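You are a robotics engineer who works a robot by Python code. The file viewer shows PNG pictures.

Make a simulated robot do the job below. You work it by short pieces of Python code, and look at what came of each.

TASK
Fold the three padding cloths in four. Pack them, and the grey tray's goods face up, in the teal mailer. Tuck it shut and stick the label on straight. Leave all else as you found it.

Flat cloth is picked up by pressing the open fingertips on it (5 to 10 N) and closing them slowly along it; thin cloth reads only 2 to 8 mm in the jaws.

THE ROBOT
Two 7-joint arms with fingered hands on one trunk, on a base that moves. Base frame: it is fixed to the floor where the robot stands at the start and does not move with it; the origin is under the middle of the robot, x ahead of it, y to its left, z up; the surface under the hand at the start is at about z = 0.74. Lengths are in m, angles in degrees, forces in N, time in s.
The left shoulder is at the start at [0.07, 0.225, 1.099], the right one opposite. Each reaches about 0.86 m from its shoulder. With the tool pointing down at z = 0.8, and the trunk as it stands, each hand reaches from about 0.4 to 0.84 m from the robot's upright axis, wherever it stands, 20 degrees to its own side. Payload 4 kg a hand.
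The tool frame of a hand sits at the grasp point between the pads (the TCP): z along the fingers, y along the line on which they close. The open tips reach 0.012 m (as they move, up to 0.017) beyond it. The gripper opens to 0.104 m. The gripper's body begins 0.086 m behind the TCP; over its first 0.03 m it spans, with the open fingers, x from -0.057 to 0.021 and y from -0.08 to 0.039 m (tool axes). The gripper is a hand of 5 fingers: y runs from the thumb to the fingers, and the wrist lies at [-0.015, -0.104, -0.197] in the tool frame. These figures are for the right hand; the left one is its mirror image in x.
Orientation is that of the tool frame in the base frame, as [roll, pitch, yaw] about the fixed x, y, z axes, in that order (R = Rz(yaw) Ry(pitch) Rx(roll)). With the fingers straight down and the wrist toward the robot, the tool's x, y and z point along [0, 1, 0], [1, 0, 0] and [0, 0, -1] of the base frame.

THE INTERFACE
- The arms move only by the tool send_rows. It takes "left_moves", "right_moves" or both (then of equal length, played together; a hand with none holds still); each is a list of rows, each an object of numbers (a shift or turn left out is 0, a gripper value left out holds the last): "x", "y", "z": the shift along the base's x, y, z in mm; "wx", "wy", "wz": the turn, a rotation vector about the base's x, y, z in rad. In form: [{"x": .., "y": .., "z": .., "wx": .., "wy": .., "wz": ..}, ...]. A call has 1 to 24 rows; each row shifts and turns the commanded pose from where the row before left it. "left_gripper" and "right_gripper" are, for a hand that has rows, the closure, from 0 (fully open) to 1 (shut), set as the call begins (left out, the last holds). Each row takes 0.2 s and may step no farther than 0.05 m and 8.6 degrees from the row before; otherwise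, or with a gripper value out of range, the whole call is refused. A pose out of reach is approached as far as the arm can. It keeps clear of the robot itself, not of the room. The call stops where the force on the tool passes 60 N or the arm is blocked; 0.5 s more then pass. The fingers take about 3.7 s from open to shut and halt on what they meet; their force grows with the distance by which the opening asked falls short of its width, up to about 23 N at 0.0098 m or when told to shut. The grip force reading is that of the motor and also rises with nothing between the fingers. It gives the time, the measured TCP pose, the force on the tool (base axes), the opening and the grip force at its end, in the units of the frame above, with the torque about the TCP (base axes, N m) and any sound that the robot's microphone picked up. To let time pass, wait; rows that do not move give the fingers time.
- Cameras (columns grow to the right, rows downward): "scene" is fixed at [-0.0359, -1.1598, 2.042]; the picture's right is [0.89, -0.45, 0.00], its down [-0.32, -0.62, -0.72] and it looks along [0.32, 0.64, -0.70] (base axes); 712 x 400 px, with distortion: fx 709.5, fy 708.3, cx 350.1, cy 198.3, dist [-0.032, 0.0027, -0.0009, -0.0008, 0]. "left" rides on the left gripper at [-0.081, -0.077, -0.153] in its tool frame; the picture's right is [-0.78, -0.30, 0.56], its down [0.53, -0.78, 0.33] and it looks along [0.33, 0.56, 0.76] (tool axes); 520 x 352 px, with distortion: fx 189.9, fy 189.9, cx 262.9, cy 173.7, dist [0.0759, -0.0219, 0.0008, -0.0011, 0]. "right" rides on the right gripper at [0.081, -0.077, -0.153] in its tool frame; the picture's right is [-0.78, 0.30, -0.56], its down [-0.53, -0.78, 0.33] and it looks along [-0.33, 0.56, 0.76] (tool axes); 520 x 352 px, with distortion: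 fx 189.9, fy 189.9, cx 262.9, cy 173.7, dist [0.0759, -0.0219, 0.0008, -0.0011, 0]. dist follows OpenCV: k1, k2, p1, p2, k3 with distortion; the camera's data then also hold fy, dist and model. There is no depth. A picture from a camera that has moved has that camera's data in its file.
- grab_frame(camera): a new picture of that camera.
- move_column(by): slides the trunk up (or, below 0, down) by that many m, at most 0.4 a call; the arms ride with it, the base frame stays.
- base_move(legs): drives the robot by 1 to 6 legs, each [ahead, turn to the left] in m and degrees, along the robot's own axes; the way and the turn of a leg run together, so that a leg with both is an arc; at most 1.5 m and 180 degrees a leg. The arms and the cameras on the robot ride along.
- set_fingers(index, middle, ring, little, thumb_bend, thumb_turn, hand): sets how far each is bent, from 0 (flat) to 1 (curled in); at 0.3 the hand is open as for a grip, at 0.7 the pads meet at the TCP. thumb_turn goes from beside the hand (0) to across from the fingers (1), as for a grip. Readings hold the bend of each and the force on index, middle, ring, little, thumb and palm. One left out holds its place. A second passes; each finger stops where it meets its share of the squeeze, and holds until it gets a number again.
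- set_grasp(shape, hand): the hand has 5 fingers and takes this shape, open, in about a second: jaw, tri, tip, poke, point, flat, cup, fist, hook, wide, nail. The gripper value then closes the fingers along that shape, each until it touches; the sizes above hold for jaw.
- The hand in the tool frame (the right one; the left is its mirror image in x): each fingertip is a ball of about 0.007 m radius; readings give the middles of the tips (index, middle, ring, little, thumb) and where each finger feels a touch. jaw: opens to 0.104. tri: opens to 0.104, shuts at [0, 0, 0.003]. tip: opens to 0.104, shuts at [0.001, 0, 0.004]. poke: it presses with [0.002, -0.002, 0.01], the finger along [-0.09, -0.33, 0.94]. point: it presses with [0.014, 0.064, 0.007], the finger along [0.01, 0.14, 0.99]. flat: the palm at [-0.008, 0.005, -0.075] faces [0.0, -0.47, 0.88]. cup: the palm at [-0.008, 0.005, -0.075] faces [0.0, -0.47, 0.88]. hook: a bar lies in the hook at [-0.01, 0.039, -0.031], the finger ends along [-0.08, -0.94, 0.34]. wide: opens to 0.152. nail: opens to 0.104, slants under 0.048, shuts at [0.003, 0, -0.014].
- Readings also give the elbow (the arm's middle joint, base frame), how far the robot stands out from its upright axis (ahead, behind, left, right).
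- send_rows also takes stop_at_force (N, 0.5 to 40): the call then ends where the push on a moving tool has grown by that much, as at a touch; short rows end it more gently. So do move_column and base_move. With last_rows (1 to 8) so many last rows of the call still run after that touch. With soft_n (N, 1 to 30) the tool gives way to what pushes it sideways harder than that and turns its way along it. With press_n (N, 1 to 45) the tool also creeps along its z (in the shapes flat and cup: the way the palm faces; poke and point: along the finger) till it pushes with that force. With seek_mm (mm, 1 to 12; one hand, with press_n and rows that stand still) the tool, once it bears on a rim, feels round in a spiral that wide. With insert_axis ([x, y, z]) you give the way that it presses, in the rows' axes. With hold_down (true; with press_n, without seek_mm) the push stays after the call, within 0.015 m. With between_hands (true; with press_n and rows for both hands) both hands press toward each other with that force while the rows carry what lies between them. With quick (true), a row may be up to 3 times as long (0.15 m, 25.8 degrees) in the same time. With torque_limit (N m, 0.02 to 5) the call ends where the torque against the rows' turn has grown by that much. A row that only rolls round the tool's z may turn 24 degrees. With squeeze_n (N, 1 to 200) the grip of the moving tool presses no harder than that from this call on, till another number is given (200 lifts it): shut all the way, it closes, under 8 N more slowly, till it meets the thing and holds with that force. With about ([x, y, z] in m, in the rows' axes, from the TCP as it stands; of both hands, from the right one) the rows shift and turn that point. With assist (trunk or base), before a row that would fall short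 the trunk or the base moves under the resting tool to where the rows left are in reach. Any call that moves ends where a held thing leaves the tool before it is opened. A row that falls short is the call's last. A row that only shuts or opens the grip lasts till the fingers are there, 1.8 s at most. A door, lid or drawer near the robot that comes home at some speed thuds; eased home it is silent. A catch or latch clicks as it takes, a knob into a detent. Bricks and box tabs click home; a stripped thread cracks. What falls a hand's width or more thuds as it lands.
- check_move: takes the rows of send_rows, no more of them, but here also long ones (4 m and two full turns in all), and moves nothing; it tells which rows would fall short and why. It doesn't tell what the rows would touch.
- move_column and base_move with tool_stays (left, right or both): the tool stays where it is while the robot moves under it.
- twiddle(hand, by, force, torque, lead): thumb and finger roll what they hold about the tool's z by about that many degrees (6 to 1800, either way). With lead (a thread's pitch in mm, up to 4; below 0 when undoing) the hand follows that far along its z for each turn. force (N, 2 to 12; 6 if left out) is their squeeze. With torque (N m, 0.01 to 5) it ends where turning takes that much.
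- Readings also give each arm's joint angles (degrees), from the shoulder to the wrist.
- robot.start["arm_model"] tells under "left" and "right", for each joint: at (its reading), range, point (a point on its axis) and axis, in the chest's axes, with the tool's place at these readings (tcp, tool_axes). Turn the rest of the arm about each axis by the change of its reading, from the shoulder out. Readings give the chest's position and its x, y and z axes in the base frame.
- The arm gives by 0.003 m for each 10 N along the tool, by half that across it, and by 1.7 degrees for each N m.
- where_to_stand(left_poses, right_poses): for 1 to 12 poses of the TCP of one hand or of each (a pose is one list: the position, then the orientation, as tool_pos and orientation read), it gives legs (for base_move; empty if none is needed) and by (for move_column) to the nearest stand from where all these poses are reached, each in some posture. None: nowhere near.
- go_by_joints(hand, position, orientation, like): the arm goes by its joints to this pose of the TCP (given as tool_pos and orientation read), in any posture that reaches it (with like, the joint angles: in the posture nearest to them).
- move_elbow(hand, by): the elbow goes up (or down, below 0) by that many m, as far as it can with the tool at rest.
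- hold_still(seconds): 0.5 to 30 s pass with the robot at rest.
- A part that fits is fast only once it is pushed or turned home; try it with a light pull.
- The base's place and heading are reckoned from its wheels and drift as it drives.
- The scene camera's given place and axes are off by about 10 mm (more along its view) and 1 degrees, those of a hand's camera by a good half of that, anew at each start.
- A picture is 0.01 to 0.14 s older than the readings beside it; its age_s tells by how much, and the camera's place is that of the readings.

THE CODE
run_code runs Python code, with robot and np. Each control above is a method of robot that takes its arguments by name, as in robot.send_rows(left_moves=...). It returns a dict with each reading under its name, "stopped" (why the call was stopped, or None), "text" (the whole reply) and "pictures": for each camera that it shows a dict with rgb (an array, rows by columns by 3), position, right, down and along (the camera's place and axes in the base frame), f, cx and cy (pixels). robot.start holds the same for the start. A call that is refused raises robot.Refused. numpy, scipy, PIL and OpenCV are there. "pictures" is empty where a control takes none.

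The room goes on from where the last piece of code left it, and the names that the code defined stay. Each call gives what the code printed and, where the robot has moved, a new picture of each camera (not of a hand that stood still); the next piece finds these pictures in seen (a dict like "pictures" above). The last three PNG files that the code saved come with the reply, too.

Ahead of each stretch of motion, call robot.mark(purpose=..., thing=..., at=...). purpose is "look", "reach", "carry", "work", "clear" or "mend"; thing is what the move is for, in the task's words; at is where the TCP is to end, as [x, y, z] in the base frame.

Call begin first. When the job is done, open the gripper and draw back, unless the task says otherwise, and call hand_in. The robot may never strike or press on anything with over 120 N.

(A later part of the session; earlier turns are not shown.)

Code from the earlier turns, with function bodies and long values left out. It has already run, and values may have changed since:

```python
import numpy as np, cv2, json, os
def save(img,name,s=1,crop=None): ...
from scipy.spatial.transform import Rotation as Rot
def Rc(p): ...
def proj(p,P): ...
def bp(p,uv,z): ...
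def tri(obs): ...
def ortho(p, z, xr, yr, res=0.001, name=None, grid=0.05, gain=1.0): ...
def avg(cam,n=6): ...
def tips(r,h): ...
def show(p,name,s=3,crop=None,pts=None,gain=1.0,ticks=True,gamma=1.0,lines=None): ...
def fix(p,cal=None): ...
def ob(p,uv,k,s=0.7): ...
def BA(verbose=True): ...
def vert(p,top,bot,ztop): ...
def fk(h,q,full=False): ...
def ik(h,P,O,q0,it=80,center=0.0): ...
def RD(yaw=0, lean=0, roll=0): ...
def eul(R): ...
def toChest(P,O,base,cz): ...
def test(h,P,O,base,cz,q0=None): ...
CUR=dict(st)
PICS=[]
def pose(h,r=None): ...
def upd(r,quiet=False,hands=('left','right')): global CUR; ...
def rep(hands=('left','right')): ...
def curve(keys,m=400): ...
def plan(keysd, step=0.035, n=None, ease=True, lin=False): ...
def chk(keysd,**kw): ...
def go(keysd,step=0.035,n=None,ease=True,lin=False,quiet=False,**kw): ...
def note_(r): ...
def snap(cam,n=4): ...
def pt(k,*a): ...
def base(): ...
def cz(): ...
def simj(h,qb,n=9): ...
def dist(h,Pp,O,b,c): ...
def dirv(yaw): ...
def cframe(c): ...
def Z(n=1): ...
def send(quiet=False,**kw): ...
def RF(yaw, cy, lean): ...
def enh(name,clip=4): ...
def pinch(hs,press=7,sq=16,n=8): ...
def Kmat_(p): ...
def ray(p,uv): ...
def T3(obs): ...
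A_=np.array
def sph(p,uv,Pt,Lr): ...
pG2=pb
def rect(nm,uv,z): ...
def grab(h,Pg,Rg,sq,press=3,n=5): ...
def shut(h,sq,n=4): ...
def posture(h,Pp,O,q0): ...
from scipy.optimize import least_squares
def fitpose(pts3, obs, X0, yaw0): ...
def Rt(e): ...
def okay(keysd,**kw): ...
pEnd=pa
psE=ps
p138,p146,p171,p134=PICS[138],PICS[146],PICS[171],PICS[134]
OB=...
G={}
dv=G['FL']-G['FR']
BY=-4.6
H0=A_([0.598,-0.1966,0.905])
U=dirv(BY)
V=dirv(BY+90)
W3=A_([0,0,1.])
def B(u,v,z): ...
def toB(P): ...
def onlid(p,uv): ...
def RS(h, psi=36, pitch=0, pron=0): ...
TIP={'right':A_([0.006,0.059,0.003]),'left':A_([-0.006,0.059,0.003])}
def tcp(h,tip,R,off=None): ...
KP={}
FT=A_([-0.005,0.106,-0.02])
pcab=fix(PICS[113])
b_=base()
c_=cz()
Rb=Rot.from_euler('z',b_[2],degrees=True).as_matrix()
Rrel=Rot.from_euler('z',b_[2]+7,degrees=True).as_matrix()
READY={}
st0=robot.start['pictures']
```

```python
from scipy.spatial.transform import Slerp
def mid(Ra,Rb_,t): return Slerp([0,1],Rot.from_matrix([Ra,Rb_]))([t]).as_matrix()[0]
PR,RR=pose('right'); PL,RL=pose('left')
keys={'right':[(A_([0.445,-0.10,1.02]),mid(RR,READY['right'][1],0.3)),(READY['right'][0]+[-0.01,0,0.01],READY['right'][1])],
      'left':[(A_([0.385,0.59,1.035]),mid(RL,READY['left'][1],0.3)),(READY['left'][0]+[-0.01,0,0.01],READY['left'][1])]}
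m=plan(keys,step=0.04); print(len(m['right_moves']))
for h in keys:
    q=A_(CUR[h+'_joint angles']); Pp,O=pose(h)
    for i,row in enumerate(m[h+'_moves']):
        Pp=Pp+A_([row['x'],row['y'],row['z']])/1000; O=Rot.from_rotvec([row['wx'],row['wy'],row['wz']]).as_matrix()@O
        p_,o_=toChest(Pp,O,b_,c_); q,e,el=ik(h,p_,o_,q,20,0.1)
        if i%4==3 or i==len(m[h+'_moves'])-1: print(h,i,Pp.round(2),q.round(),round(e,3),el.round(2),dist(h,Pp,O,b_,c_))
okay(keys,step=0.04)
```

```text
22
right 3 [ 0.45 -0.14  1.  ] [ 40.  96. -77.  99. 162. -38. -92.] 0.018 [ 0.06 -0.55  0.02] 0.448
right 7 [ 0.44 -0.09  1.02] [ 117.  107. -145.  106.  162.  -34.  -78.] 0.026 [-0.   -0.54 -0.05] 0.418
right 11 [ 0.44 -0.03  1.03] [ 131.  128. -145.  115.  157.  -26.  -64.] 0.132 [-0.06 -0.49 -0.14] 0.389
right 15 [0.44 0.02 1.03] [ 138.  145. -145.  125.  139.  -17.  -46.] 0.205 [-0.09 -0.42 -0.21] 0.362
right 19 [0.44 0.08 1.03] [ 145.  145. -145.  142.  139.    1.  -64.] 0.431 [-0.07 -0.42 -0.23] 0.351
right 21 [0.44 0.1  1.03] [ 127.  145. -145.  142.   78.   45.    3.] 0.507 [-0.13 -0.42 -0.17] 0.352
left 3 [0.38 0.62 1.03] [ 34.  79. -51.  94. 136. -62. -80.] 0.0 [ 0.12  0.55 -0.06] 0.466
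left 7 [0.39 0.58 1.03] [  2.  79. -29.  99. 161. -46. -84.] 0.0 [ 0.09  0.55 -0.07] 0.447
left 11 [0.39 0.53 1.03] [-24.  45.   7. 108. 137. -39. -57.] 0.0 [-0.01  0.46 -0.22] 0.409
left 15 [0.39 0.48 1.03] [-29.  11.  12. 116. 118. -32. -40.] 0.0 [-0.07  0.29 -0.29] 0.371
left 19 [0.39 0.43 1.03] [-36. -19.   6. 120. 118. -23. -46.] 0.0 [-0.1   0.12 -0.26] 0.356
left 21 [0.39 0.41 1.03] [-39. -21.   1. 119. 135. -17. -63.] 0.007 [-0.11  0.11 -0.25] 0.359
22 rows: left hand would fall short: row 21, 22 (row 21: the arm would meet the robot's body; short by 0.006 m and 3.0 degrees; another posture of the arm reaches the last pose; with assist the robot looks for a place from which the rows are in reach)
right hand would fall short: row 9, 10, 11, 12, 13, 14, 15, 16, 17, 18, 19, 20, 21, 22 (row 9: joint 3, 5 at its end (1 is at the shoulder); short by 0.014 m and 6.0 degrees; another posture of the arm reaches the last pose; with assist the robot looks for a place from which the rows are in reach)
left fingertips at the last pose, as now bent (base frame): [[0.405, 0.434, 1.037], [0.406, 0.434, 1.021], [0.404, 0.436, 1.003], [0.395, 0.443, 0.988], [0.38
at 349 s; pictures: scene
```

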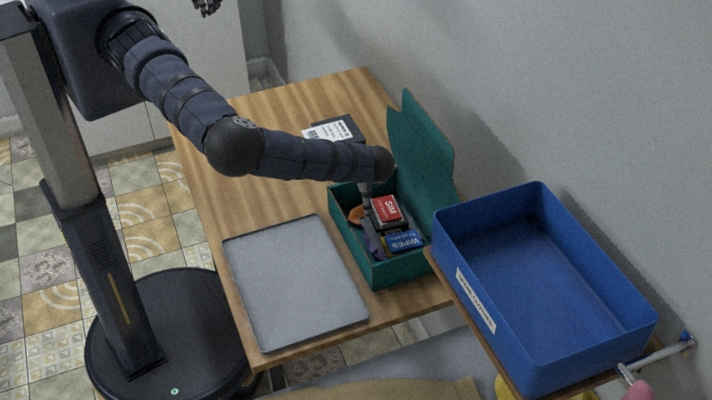

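```python
def simq(h,qa,qb,n=9):
    b=base(); Rb=Rot.from_euler('z',b[2],degrees=True).as_matrix(); o=A_([b[0],b[1],cz()])
    for t in np.linspace(0,1,n):
        P_,O_,pts,_=fk(h,A_(qa)+(A_(qb)-A_(qa))*t,True); Pw=Rb@P_+o; Ow=Rb@O_
        s=1 if h=='right' else -1
        ext=A_([[0.006*s,0.06,0.01],[-0.05*s,0.06,-0.01],[0,-0.06,0.01],[-0.058*s,0.04,-0.08],[0.081*s,-0.077,-0.153]])@Ow.T+Pw
        print(Pw.round(3),'minz',ext[:,2].min().round(3),'maxx',ext[:,0].max().round(3),'el',(Rb@pts[3]+o).round(2))
Pl=A_([0.425,-0.13,1.075]); Ol=RD(58,-10)
p_,o_=toChest(Pl,Ol,b_,c_); qa,e,el=ik('right',p_,o_,CUR['right_joint angles'],40,0.0); print(qa.round(),e)
for h,s in (('right',-1),('left',1)):
    Pp=Rb@A_([0.42,-0.20 if h=='right' else 0.16,0])+[b_[0],b_[1],1.05]; O=Rrel@RS(h,36,-6)
    p_,o_=toChest(Pp,O,b_,c_); q,e,el=ik(h,p_,o_,[-25,35,-22,118,80,32,25],80,0.0); READY[h]=(Pp,O,q); print(h,Pp.round(3),q.round(),e,el.round(2))
    simq(h,qa if h=='right' else CUR['left_joint angles'],q)
okay({'right':[(Pl,Ol)]})
```

```text
[ 25. 112. -58. 115. 162. -33. -93.] 9.282954227631058e-05
right [0.449 0.086 1.05 ] [-30.  34. -20. 122.  82.  35.  25.] 9.51742509736381e-06 [-0.05 -0.4  -0.25]
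[ 0.425 -0.13   1.075] minz 1.055 maxx 0.498 el [ 0.12 -0.3   1.43]
[ 0.433 -0.081  1.027] minz 1.007 maxx 0.508 el [ 0.15 -0.31  1.39]
[ 0.437 -0.026  0.992] minz 0.969 maxx 0.515 el [ 0.17 -0.32  1.33]
[0.44  0.03  0.972] minz 0.946 maxx 0.518 el [ 0.17 -0.31  1.27]
[0.443 0.079 0.969] minz 0.941 maxx 0.519 el [ 0.16 -0.3   1.22]
[0.448 0.114 0.98 ] minz 0.954 maxx 0.518 el [ 0.14 -0.28  1.17]
[0.454 0.128 1.002] minz 0.98 maxx 0.516 el [ 0.1  -0.25  1.13]
[0.457 0.118 1.026] minz 0.99 maxx 0.513 el [ 0.06 -0.22  1.1 ]
[0.449 0.086 1.05 ] minz 0.988 maxx 0.499 el [ 0.01 -0.18  1.08]
left [0.396 0.442 1.05 ] [-29.  23. -25. 122.  81.  37.  14.] 1.4717886465452482e-06 [-0.06  0.34 -0.28]
[0.37  0.664 1.032] minz 1.022 maxx 0.433 el [0.06 0.78 1.28]
[0.398 0.593 0.987] minz 0.972 maxx 0.466 el [0.08 0.77 1.25]
[0.416 0.517 0.957] minz 0.934 maxx 0.489 el [0.08 0.76 1.2 ]
[0.426 0.444 0.946] minz 0.915 maxx 0.502 el [0.08 0.73 1.16]
[0.432 0.387 0.955] minz 0.918 maxx 0.506 el [0.06 0.71 1.12]
[0.436 0.355 0.978] minz 0.941 maxx 0.503 el [0.03 0.67 1.08]
[0.436 0.355 1.006] minz 0.977 maxx 0.491 el [-0.01  0.64  1.06]
[0.426 0.386 1.032] minz 0.996 maxx 0.473 el [-0.06  0.6   1.05]
[0.396 0.442 1.05 ] minz 0.988 maxx 0.43 el [-0.11  0.55  1.05]
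5 rows: every row is in reach
at 349 s; pictures: scene
```

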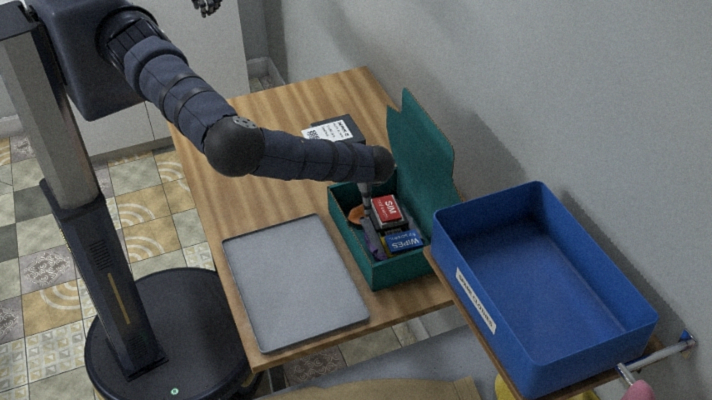

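```python
robot.mark(purpose="reach",thing="teal mailer's lid wings",at=[float(v) for v in READY['right'][0]])
r=go({'right':[(Pl,Ol)]},step=0.04,squeeze_n=200)
for h in ('right','left'):
    Pp,O,q=READY[h]
    r=upd(robot.go_by_joints(hand=h,position=[float(v) for v in Pp],orientation=[float(v) for v in eul(O)],like=[float(v) for v in q]),True); rep((h,)); note_(r)
```

```text
t 350.3 stopped None base [0.0044, 0.2216, 8.5] cz 1.3301 {}
  right [0.4253, -0.1295, 1.0752] [170.1, 0.3, 148.2] F [-0.2, 0.5, -1.7] w 0.08 gf 0.1 ff [0.1, 0.0, 0.0, 0.0, 0.0, 0.1] q [36.6, 109.1, -65.1, 115.5, 150.4, -34.2, -82.5] el [0.104, -0.315, 1.408]
  >> right joints allow a turn about the tool's z of: [80.0, -160.0]
Traceback (most recent call last):
  File "code125", line 5, in <module>
    r=upd(robot.go_by_joints(hand=h,position=[float(v) for v in Pp],orientation=[float(v) for v in eul(O)],like=[float(v) for v in q]),True); rep((h,)); note_(r)
          ~~~~~~~~~~~~~~~~~~^^^^^^^^^^^^^^^^^^^^^^^^^^^^^^^^^^^^^^^^^^^^^^^^^^^^^^^^^^^^^^^^^^^^^^^^^^^^^^^^^^^^^^^^^^^^^^^^^^^^^^^^^^
Refused: it found no way there; nothing moved
at 350 s; pictures: scene, right
```

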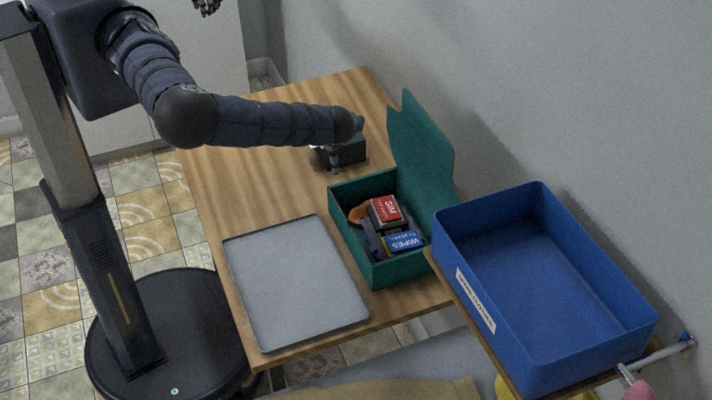

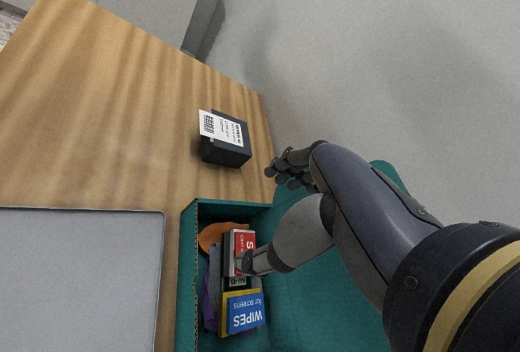

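```python
def jkeys(h,qb,P1,n=8):
    qa=A_(CUR[h+'_joint angles']); b=base(); Rb=Rot.from_euler('z',b[2],degrees=True).as_matrix(); P0,R0=pose(h); ks=[]
    for t in np.linspace(0,1,n+1)[1:]:
        P_,O_=fk(h,qa+(A_(qb)-qa)*t); ks.append((P0+(P1-P0)*min(1,t*1.15),Rb@O_))
    return ks
keys={h:jkeys(h,READY[h][2],READY[h][0]) for h in READY}
for h in keys: keys[h][-1]=(READY[h][0],READY[h][1])
m=plan(keys,step=0.04); print(len(m['right_moves']))
for h in keys:
    q=A_(CUR[h+'_joint angles']); Pp,O=pose(h)
    for i,row in enumerate(m[h+'_moves']):
        Pp=Pp+A_([row['x'],row['y'],row['z']])/1000; O=Rot.from_rotvec([row['wx'],row['wy'],row['wz']]).as_matrix()@O
        p_,o_=toChest(Pp,O,b_,c_); q,e,el=ik(h,p_,o_,q,20,0.1)
        if i%4==3 or i==len(m[h+'_moves'])-1: print(h,i,Pp.round(2),q.round(),round(e,3),el.round(2),dist(h,Pp,O,b_,c_))
okay(keys,step=0.04)
# a joint move with less sag
for zt in (1.0,0.98):
  for pit in (-6,10,25):
    Pp=Rb@A_([0.42,-0.25,0])+[b_[0],b_[1],zt]; O=Rrel@RS('right',36,pit)
    p_,o_=toChest(Pp,O,b_,c_); q,e,el=ik('right',p_,o_,[-25,45,-22,118,80,32,25],80,0.0)
    qa=A_(CUR['right_joint angles']); zs=[fk('right',qa+(q-qa)*t)[0][2]+c_ for t in np.linspace(0,1,21)]
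    print(zt,pit,q.round(),round(min(zs),3))
```

```text
22
right 3 [ 0.43 -0.07  1.07] [ 53. 103. -80. 119. 145. -29. -63.] 0.0 [ 0.03 -0.55  0.04] 0.361
right 7 [ 0.44 -0.02  1.06] [  93.  101. -124.  121.  162.  -19.  -68.] 0.001 [ 0.02 -0.55 -0.01] 0.351
right 11 [0.44 0.03 1.06] [ 129.  117. -145.  126.  162.  -11.  -64.] 0.151 [-0.03 -0.52 -0.1 ] 0.34
right 15 [0.45 0.07 1.05] [ 136.  145. -145.  133.  142.   -5.  -46.] 0.245 [-0.1  -0.43 -0.2 ] 0.333
right 19 [0.45 0.09 1.05] [ 130.  145. -145.  142.   81.   32.    7.] 0.423 [-0.12 -0.42 -0.18] 0.341
right 21 [0.45 0.09 1.05] [ 127.  145. -145.  142.   74.   47.    7.] 0.506 [-0.13 -0.42 -0.17] 0.345
left 3 [0.38 0.6  1.04] [ 36.  83. -53. 104. 129. -52. -70.] 0.0 [ 0.11  0.55 -0.04] 0.424
left 7 [0.38 0.55 1.04] [ 12.  85. -42. 111. 162. -30. -80.] 0.0 [ 0.09  0.55 -0.04] 0.397
left 11 [0.39 0.5  1.05] [-26.  55.   1. 117. 137. -23. -51.] 0.0 [ 0.01  0.5  -0.18] 0.368
left 15 [0.39 0.46 1.05] [-31.  23.   3. 123. 114. -16. -30.] 0.0 [-0.07  0.36 -0.27] 0.342
left 19 [0.4  0.44 1.05] [-35. -14.   5. 123. 114. -18. -38.] 0.0 [-0.1   0.15 -0.27] 0.342
left 21 [0.4  0.44 1.05] [-36. -21.   5. 122. 123. -18. -47.] 0.002 [-0.1   0.11 -0.26] 0.346
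22 rows: right hand would fall short: row 10, 11, 12, 13, 14, 15, 16, 17, 18, 19, 20, 21 (row 10: joint 3, 5 at its end (1 is at the shoulder); short by 0.008 m and 4.0 degrees; another posture of the arm reaches the last pose; with assist the robot looks for a place from which the rows are in reach)
left fingertips at the last pose, as now bent (base frame): [[0.41, 0.463, 1.058], [0.412, 0.464, 1.041], [0.41, 0.466, 1.024], [0.402, 0.473, 1.008], [0.388, 0.416, 1.049]]
right fingertips at the last pose, as now bent (base frame): [[0.486, 0.056, 1.06], [0.488, 0.056, 1.043], [0.488, 0.054, 1.026], [0.479, 0.042, 1.009], [0.415, 0.122, 1.048]]
1.0 -6 [-28.  43. -24. 111.  75.  44.  43.] 0.963
1.0 10 [-35.  41. -14. 123. 111.  30.   9.] 0.995
1.0 25 [-30.  55. -18. 132. 148.  43. -13.] 1.0
0.98 -6 [-26.  42. -26. 106.  72.  45.  47.] 0.952
0.98 10 [-33.  40. -16. 119. 105.  30.  15.] 0.98
0.98 25 [-29.  52. -19. 129. 145.  40. -12.] 0.98
at 350 s; pictures: scene
```

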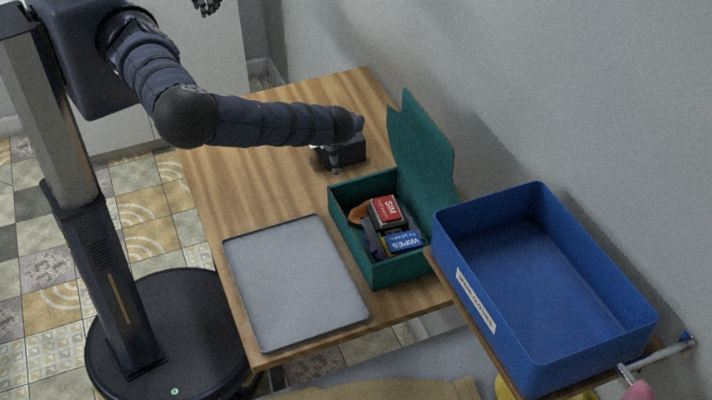

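```python
for h,yy,zt,pit in (('right',-0.24,1.0,4),('left',0.19,0.99,4)):
    Pp=Rb@A_([0.42,yy,0])+[b_[0],b_[1],zt]; O=Rrel@RS(h,36,pit)
    p_,o_=toChest(Pp,O,b_,c_); q,e,el=ik(h,p_,o_,[-28,40,-22,118,90,34,22],80,0.0); READY[h]=(Pp,O,q); print(h,Pp.round(3),q.round(),el.round(2))
    simq(h,CUR[h+'_joint angles'],q,7)
for h in ('right','left'):
    Pp,O,q=READY[h]
    try:
        r=upd(robot.go_by_joints(hand=h,position=[float(v) for v in Pp],orientation=[float(v) for v in eul(O)],like=[float(v) for v in q]),True); rep((h,)); note_(r)
    except robot.Refused as e: print(h,'refused',e)
```

```text
right [0.455 0.046 1.   ] [-32.  41. -19. 119.  95.  34.  23.] [-0.05 -0.44 -0.22]
[ 0.428 -0.125  1.076] minz 1.055 maxx 0.5 el [ 0.11 -0.31  1.41]
[ 0.447 -0.062  1.026] minz 1.005 maxx 0.524 el [ 0.15 -0.32  1.36]
[0.456 0.007 0.993] minz 0.967 maxx 0.534 el [ 0.18 -0.31  1.3 ]
[0.46  0.066 0.979] minz 0.952 maxx 0.536 el [ 0.17 -0.3   1.23]
[0.464 0.099 0.982] minz 0.959 maxx 0.53 el [ 0.14 -0.28  1.17]
[0.467 0.093 0.992] minz 0.957 maxx 0.525 el [ 0.09 -0.25  1.13]
[0.455 0.046 1.   ] minz 0.945 maxx 0.506 el [ 0.02 -0.22  1.11]
left [0.392 0.472 0.99 ] [-29.  29. -25. 118.  94.  38.  11.] [-0.05  0.38 -0.27]
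[0.369 0.664 1.032] minz 1.022 maxx 0.433 el [0.06 0.78 1.29]
[0.404 0.576 0.978] minz 0.96 maxx 0.474 el [0.08 0.77 1.24]
[0.422 0.486 0.949] minz 0.921 maxx 0.499 el [0.07 0.75 1.18]
[0.432 0.417 0.947] minz 0.913 maxx 0.506 el [0.05 0.72 1.13]
[0.437 0.388 0.963] minz 0.933 maxx 0.498 el [0.01 0.68 1.09]
[0.429 0.409 0.981] minz 0.95 maxx 0.481 el [-0.04  0.64  1.07]
[0.392 0.472 0.99 ] minz 0.935 maxx 0.427 el [-0.11  0.59  1.06]
t 353.0 stopped None base [0.0044, 0.2216, 8.5] cz 1.3302 {}
  right [0.4552, 0.046, 1.0] [-143.4, -86.1, 10.0] F [-0.3, 0.1, -1.3] w 0.08 gf 0.1 ff [0.0, 0.0, 0.0, 0.0, 0.0, 0.0] q [-30.8, 41.0, -19.9, 119.0, 94.6, 34.6, 22.9] el [0.023, -0.219, 1.103]
t 356.2 stopped None base [0.0044, 0.2216, 8.5] cz 1.3301 {}
  left [0.3912, 0.4721, 0.99] [-144.6, 86.2, -169.4] F [-0.1, 1.0, 3.1] w 0.0365 gf 0.1 ff [0.0, 0.0, 0.0, 0.0, 0.0, 0.1] q [-29.4, 28.4, -23.3, 118.2, 93.4, 36.8, 12.0] el [-0.108, 0.581, 1.065]
at 356 s; pictures: scene, right, left
```

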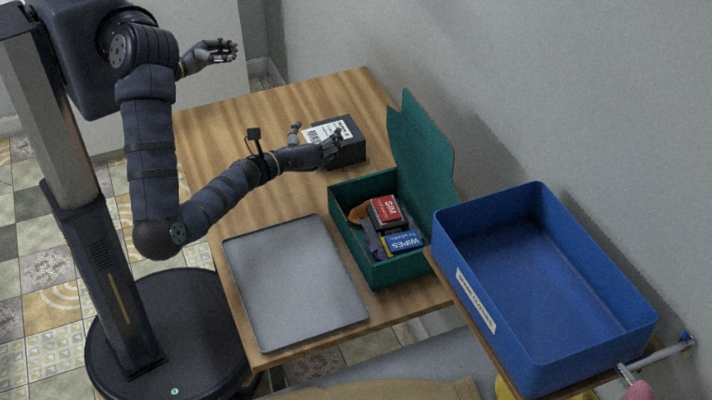

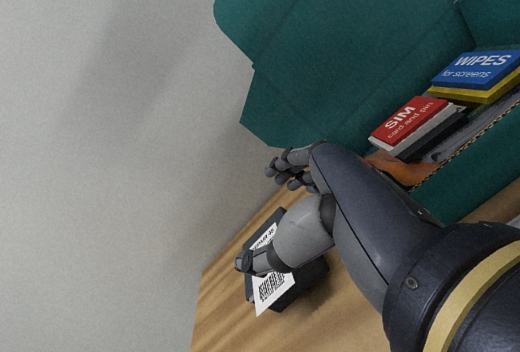

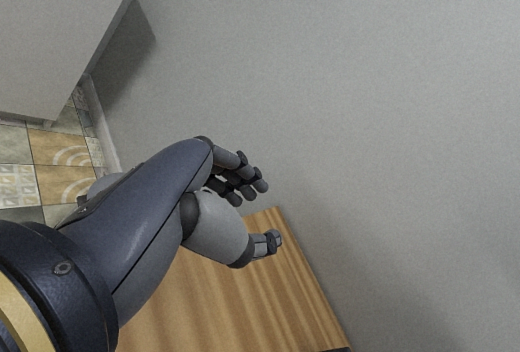

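```python
def drive(s,legs,n=10):
    x,y,t=s; t=np.radians(t); out=[]
    for a,d_ in legs:
        for i in range(n):
            dt=np.radians(d_)/n; x+=a/n*np.cos(t+dt/2); y+=a/n*np.sin(t+dt/2); t+=dt; out.append((x,y,np.degrees(t)))
    return A_(out)
goal=A_([-0.07,-0.10,-7])
f_=lambda v:(drive(base(),[(-0.10,v[0]),(v[1],0),(0.06,v[2])])[-1]-goal)*[100,100,1]
s_=least_squares(f_,[60,-0.25,-75]); v=s_.x; legs=[[-0.10,float(v[0])],[float(v[1]),0],[0.06,float(v[2])]]; print(legs)
path=drive(base(),legs); print(path[::3].round(2).tolist())
for nm,o in dict(foot=(0.07,-0.41),leg=(0.165,-0.34),leg2=(0.23,0.48)).items(): print(nm,np.linalg.norm(path[:,:2]-o,axis=1).min().round(3))
print(CUR['robot stands out'] if 'robot stands out' in CUR else [ (k,v) for k,v in CUR.items() if 'out' in k])
robot.mark(purpose="reach",thing="teal mailer's lid wings",at=[0.32,-0.39,1.0])
r=upd(robot.base_move(legs=legs),True); rep(); note_(r)
```

```text
[[-0.1, 71.46987946657777], [-0.2930925103527947, 0], [0.06, -86.96987946657819]]
[[-0.01, 0.22, 15.65], [-0.03, 0.21, 37.09], [-0.05, 0.18, 58.53], [-0.06, 0.16, 79.97], [-0.08, 0.07, 79.97], [-0.09, -0.02, 79.97], [-0.11, -0.1, 79.97], [-0.11, -0.12, 62.58], [-0.1, -0.11, 36.48], [-0.08, -0.1, 10.39]]
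foot 0.333
leg 0.336
leg2 0.351
[('stands out', [0.47, 0.27, 0.45, 0.52]), ("left joints allow a turn about the tool's z of", [120.0, -60.0]), ("right joints allow a turn about the tool's z of", [80.0, -160.0]), ('right hand out of reach, approached as far as the arm can', 'row 2 (row 2: joint 1, 5 at its end (1 is at the shoulder); short by 0.003 m and 0.0 degrees)')]
t 365.2 stopped None base [-0.0814, -0.1032, -8.0] cz 1.3301 {}
  left [0.3655, 0.026, 0.9894] [-146.2, 86.0, 172.1] F [-0.4, -0.1, 2.0] w 0.0365 gf 0.0 ff [0.0, 0.0, 0.0, 0.1, 0.1, 0.1] q [-29.4, 28.4, -23.3, 118.2, 93.5, 36.7, 11.9] el [-0.082, 0.274, 1.065]
  right [0.3052, -0.4003, 0.9995] [-144.6, -86.2, -5.3] F [0.8, -0.8, -1.7] w 0.08 gf 0.0 ff [0.0, 0.0, 0.1, 0.0, 0.0, 0.1] q [-30.8, 41.0, -19.9, 118.9, 94.5, 34.4, 23.0] el [-0.185, -0.531, 1.103]
at 365 s; pictures: scene, right, left
```

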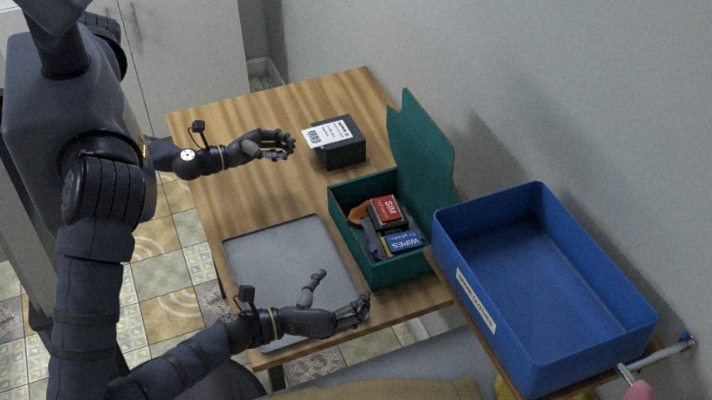

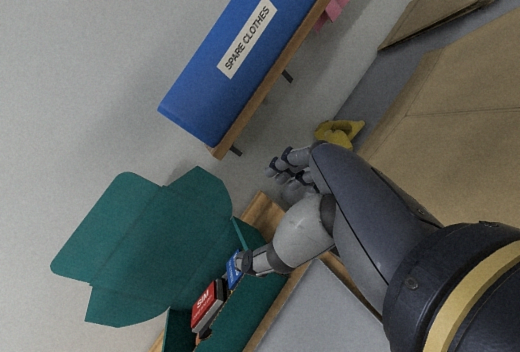

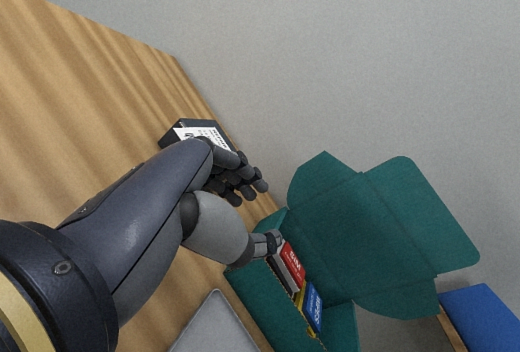

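```python
for h in ('right','left'):
    r=upd(robot.set_fingers(index=0.32,middle=0.1,ring=0.1,little=0.1,thumb_bend=0.05,thumb_turn=0.0,hand=h),True); print(h,CUR[h+'_fingertips'],[(k,v) for k,v in r.items() if 'bend' in k and h in k])
pr=snap('right',6); pl=snap('left',6); ps=snap('scene',4)
key_pts=[G[k] for k in ('Lwing_tip','Lcorner','Lknee','Rwing_tip','Rcorner','Rhinge','Lhinge','FL','FR','shelf_bot','shelf_top')]
show(fix(pr),'a.png',s=4,crop=(40,80,360,352),gamma=0.7,pts=key_pts)
show(fix(pl),'b.png',s=4,crop=(200,110,520,352),gamma=0.7,pts=key_pts)
show(fix(ps),'s.png',s=5,crop=(160,90,400,360),gamma=0.7,pts=np.r_[tips(CUR,'right'),tips(CUR,'left')])
```

```text
right [[0.0049, 0.0532, 0.005], [-0.0115, 0.0846, -0.0047], [-0.0304, 0.0828, -0.0121], [-0.0467, 0.0593, -0.021], [0.0461, -0.0722, -0.0112]] [('right_bend', [0.33, 0.15, 0.13, 0.25, 0.2, 0.66])]
left [[-0.0045, 0.0429, 0.0048], [0.0108, 0.0619, 0.004], [0.0293, 0.0629, -0.0024], [0.0456, 0.0574, -0.0201], [-0.0234, -0.0773, -0.0086]] [('left_bend', [0.42, 0.28, 0.28, 0.31, 0.03, 0.85])]
at 368 s; pictures: scene, right, left, a.png, b.png, s.png
```

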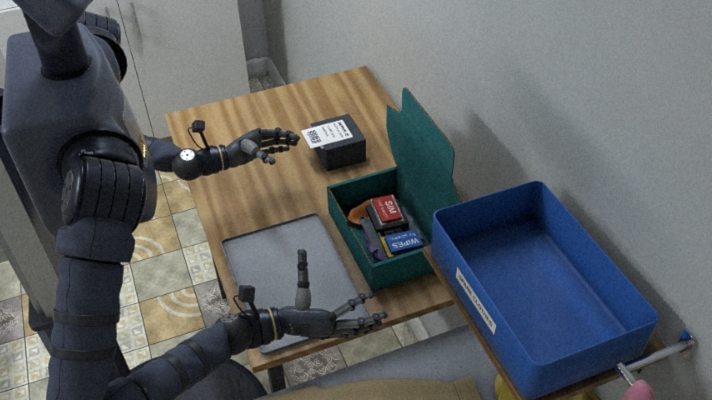

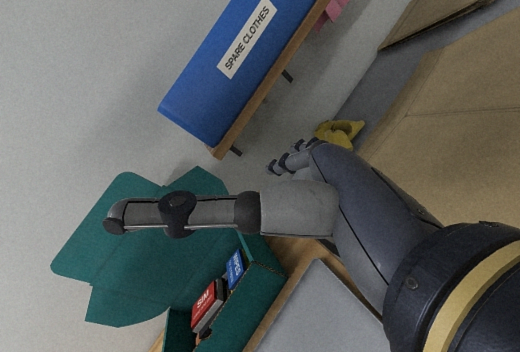

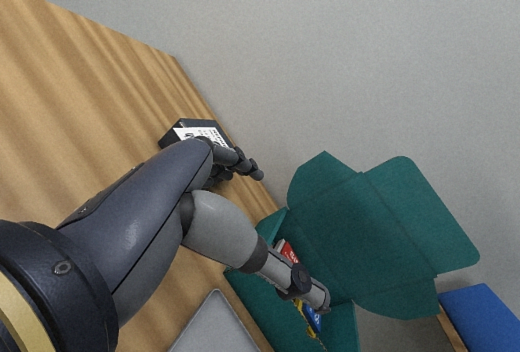

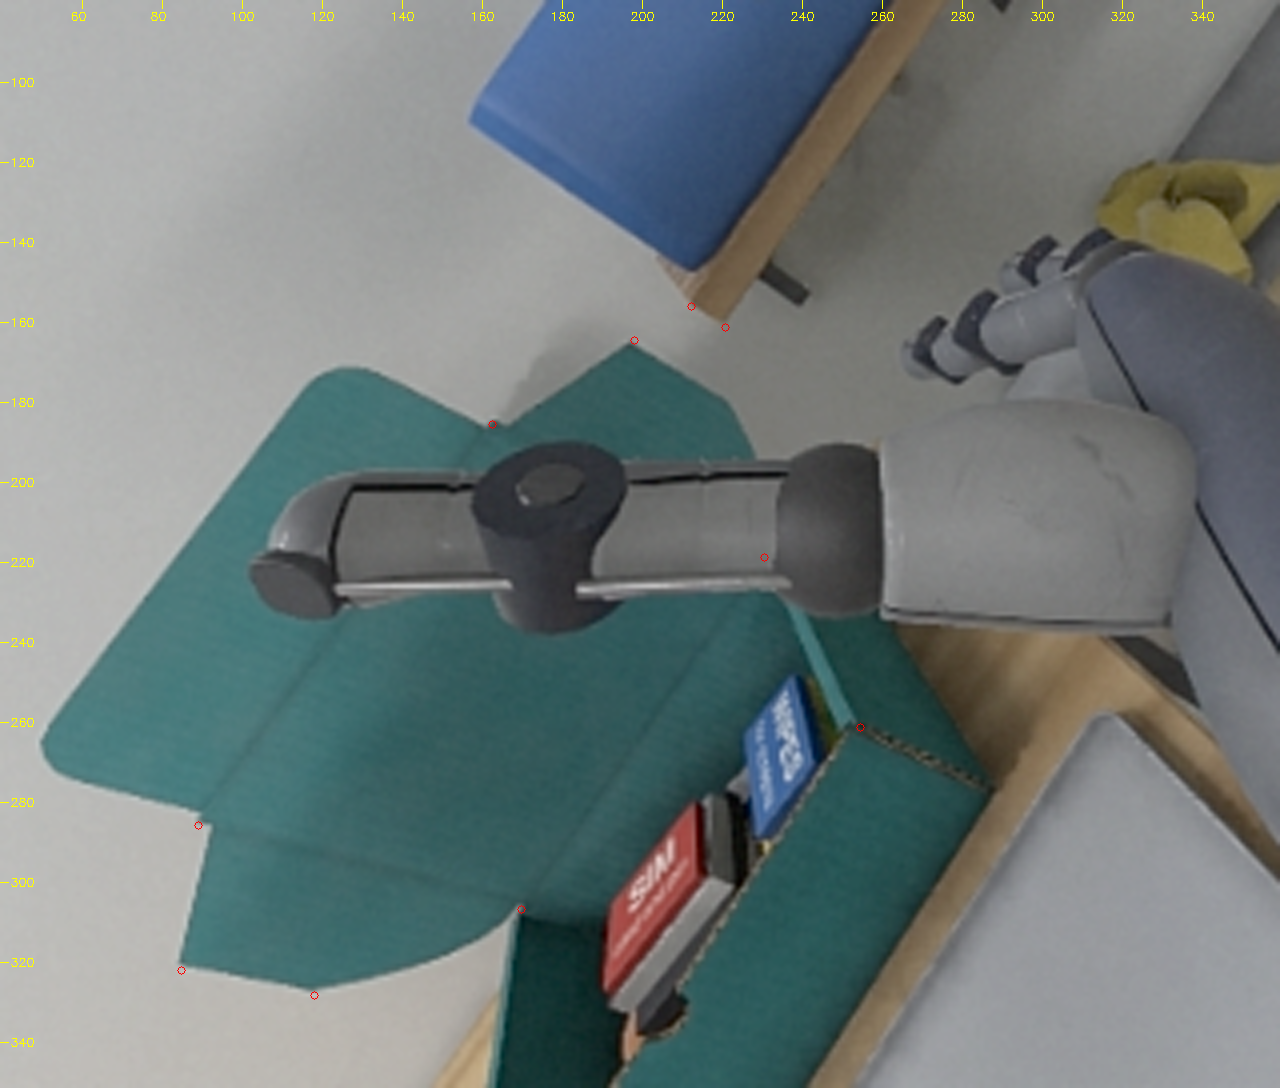

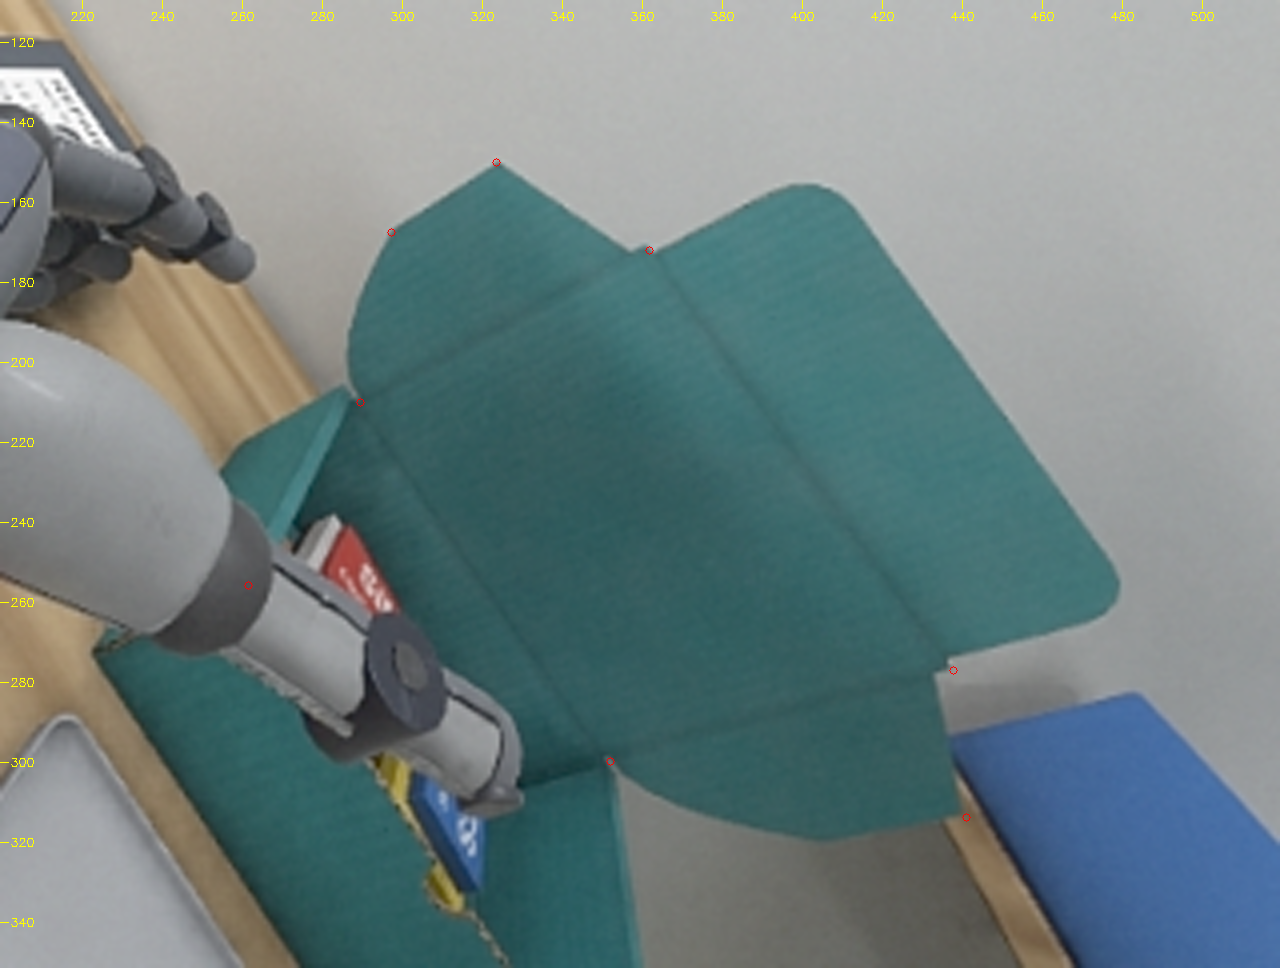

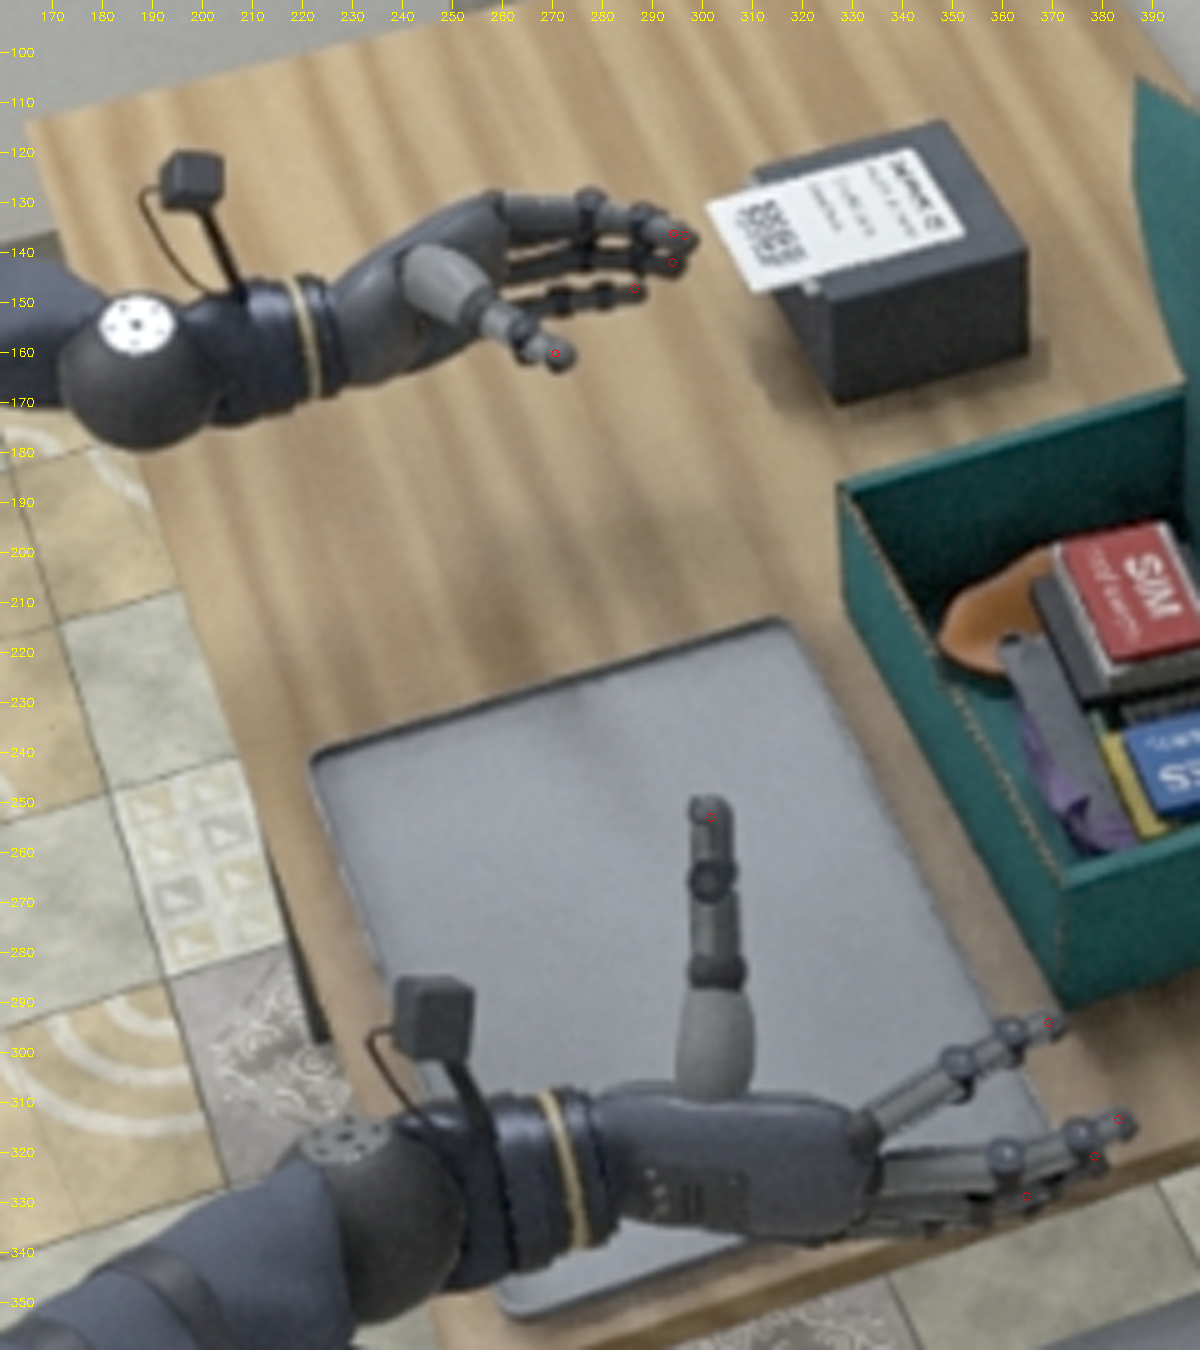

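```python
r=robot.grab_frame(camera='scene'); print([k for k in r.keys()][:60]); print(r['text'][:1500])
```

```text
['stopped', 'text', 'taken', 'pictures']
taken
at 368 s; pictures: none, as the robot has not moved
```

```python
for h in ('right','left'): print(h,CUR[h+'_bend'],CUR[h+'_fingertips'])
def intool(h,X):
    P0,R0=pose(h); return (R0.T@(X-P0)).round(4)
for nm,o in dict(tip=[(pr,(269,169)),(ps,(369.3,294))],dip=[(pr,(273.5,166.5)),(ps,(361.7,295.5))],pip=[(pr,(285.5,162)),(ps,(351,301.5))],mcp=[(pr,(318,149)),(ps,(332,315.5))]).items():
    X,e=T3(o); print(nm,intool('right',X),e)
P0,R0=pose('right'); fs=fix(ps)
for nm,uv in dict(tip=(369.3,294),dip=(361.7,295.5),pip=(351,301.5),mcp=(332,315.5)).items():
    dr=ray(fs,uv)[0]; n_=R0[:,0]; t=((P0+n_*0.006-fs['position'])@n_)/(dr@n_); print(nm,intool('right',fs['position']+dr*t))
```

```text
right [0.33, 0.1, 0.1, 0.1, 0.1, 0.3] [[0.0049, 0.0532, 0.005], [-0.0109, 0.0924, -0.0073], [-0.0313, 0.087, -0.0125], [-0.0501, 0.0698, -0.0296], [0.0915, -0.0605, -0.0491]]
left [0.42, 0.28, 0.28, 0.31, 0.03, 0.85] [[-0.0045, 0.0429, 0.0048], [0.0108, 0.0619, 0.004], [0.0293, 0.0629, -0.0024], [0.0456, 0.0574, -0.0201], [-0.0234, -0.0773, -0.0086]]
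tip [0.006  0.0533 0.0054] [0.0009, 0.0009]
dip [ 0.0103  0.0463 -0.0101] [0.0003, 0.0003]
pip [ 0.012   0.039  -0.0347] [0.0005, 0.0005]
mcp [ 0.0132  0.0287 -0.0796] [0.0011, 0.0011]
tip [0.006  0.054  0.0043]
dip [ 0.006   0.0445 -0.0068]
pip [ 0.006   0.0362 -0.0299]
mcp [ 0.006   0.0261 -0.0762]
at 368 s; pictures: none, as the robot has not moved
```

```python
SG={'right':-1,'left':1}
def IT(h,y=0.0532): return A_([-0.005*SG[h],y,0.005])
def key(h,u,w,z,pitch=0,psi=36,y=0.0532):
    R=RS(h,psi,pitch); return (tcp(h,B(u,SG[h]*w,z),R,IT(h,y)),R)
keys={h:[key(h,-0.13,0.208,1.0,-4),key(h,-0.04,0.212,1.003,-7)] for h in SG}
full={h:keys[h]+[key(h,0.027,0.212,1.003,-8)] for h in SG}
if okay(full,step=0.03):
    robot.mark(purpose="reach",thing="teal mailer's lid wings",at=[float(v) for v in full['right'][-1][0]])
    r=go(keys,step=0.03)
    for h in SG: print(h,CUR[h+'_bend'],toB(tips(CUR,h)).tolist())
    pr=snap('right',4); pl=snap('left',4); ps=snap('scene',4)
    show(fix(pr),'a.png',s=2,gamma=0.7,pts=key_pts)
    show(fix(pl),'b.png',s=2,gamma=0.7,pts=key_pts)
    show(fix(ps),'s.png',s=5,crop=(270,60,490,330),gamma=0.7)
```

```text
11 rows: every row is in reach

t 370.8 stopped None base [-0.0814, -0.1032, -7.9] cz 1.3304 {}
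  right [0.5099, -0.3616, 0.994] [34.7, -83.0, 176.5] F [0.2, -1.5, -2.0] w 0.1546 gf 0.0 ff [0.1, 0.0, 0.1, 0.0, 0.1, 0.0] q [8.9, 23.2, -33.3, 83.3, 80.1, 30.8, 35.8] el [0.004, -0.466, 1.029]
  left [0.5385, -0.0199, 0.9937] [34.5, 83.1, -6.1] F [-2.0, 1.4, 2.8] w 0.137 gf 0.0 ff [0.0, 0.1, 0.0, 0.1, 0.0, 0.0] q [2.6, 18.0, -27.7, 87.7, 81.7, 33.9, 26.2] el [0.069, 0.194, 1.015]
  >> left joints allow a turn about the tool's z of: [240.0, -50.0] | right joints allow a turn about the tool's z of: [10.0, -250.0]
right [0.33, 0.1, 0.1, 0.08, 0.04, 0.0] [[-0.0411, -0.2119, 1.0028], [-0.0255, -0.2507, 0.9889], [-0.0303, -0.2493, 0.9677], [-0.0507, -0.2477, 0.9465], [-0.1856, -0.1882, 1.0877]]
left [0.33, 0.1, 0.11, 0.1, 0.2, 0.28] [[-0.0393, 0.2135, 1.0046], [-0.0232, 0.2512, 0.9879], [-0.0313, 0.2492, 0.9679], [-0.05, 0.2449, 0.9455], [-0.1579, 0.1546, 1.0782]]
at 371 s; pictures: scene, right, left, a.png, b.png, s.png
```

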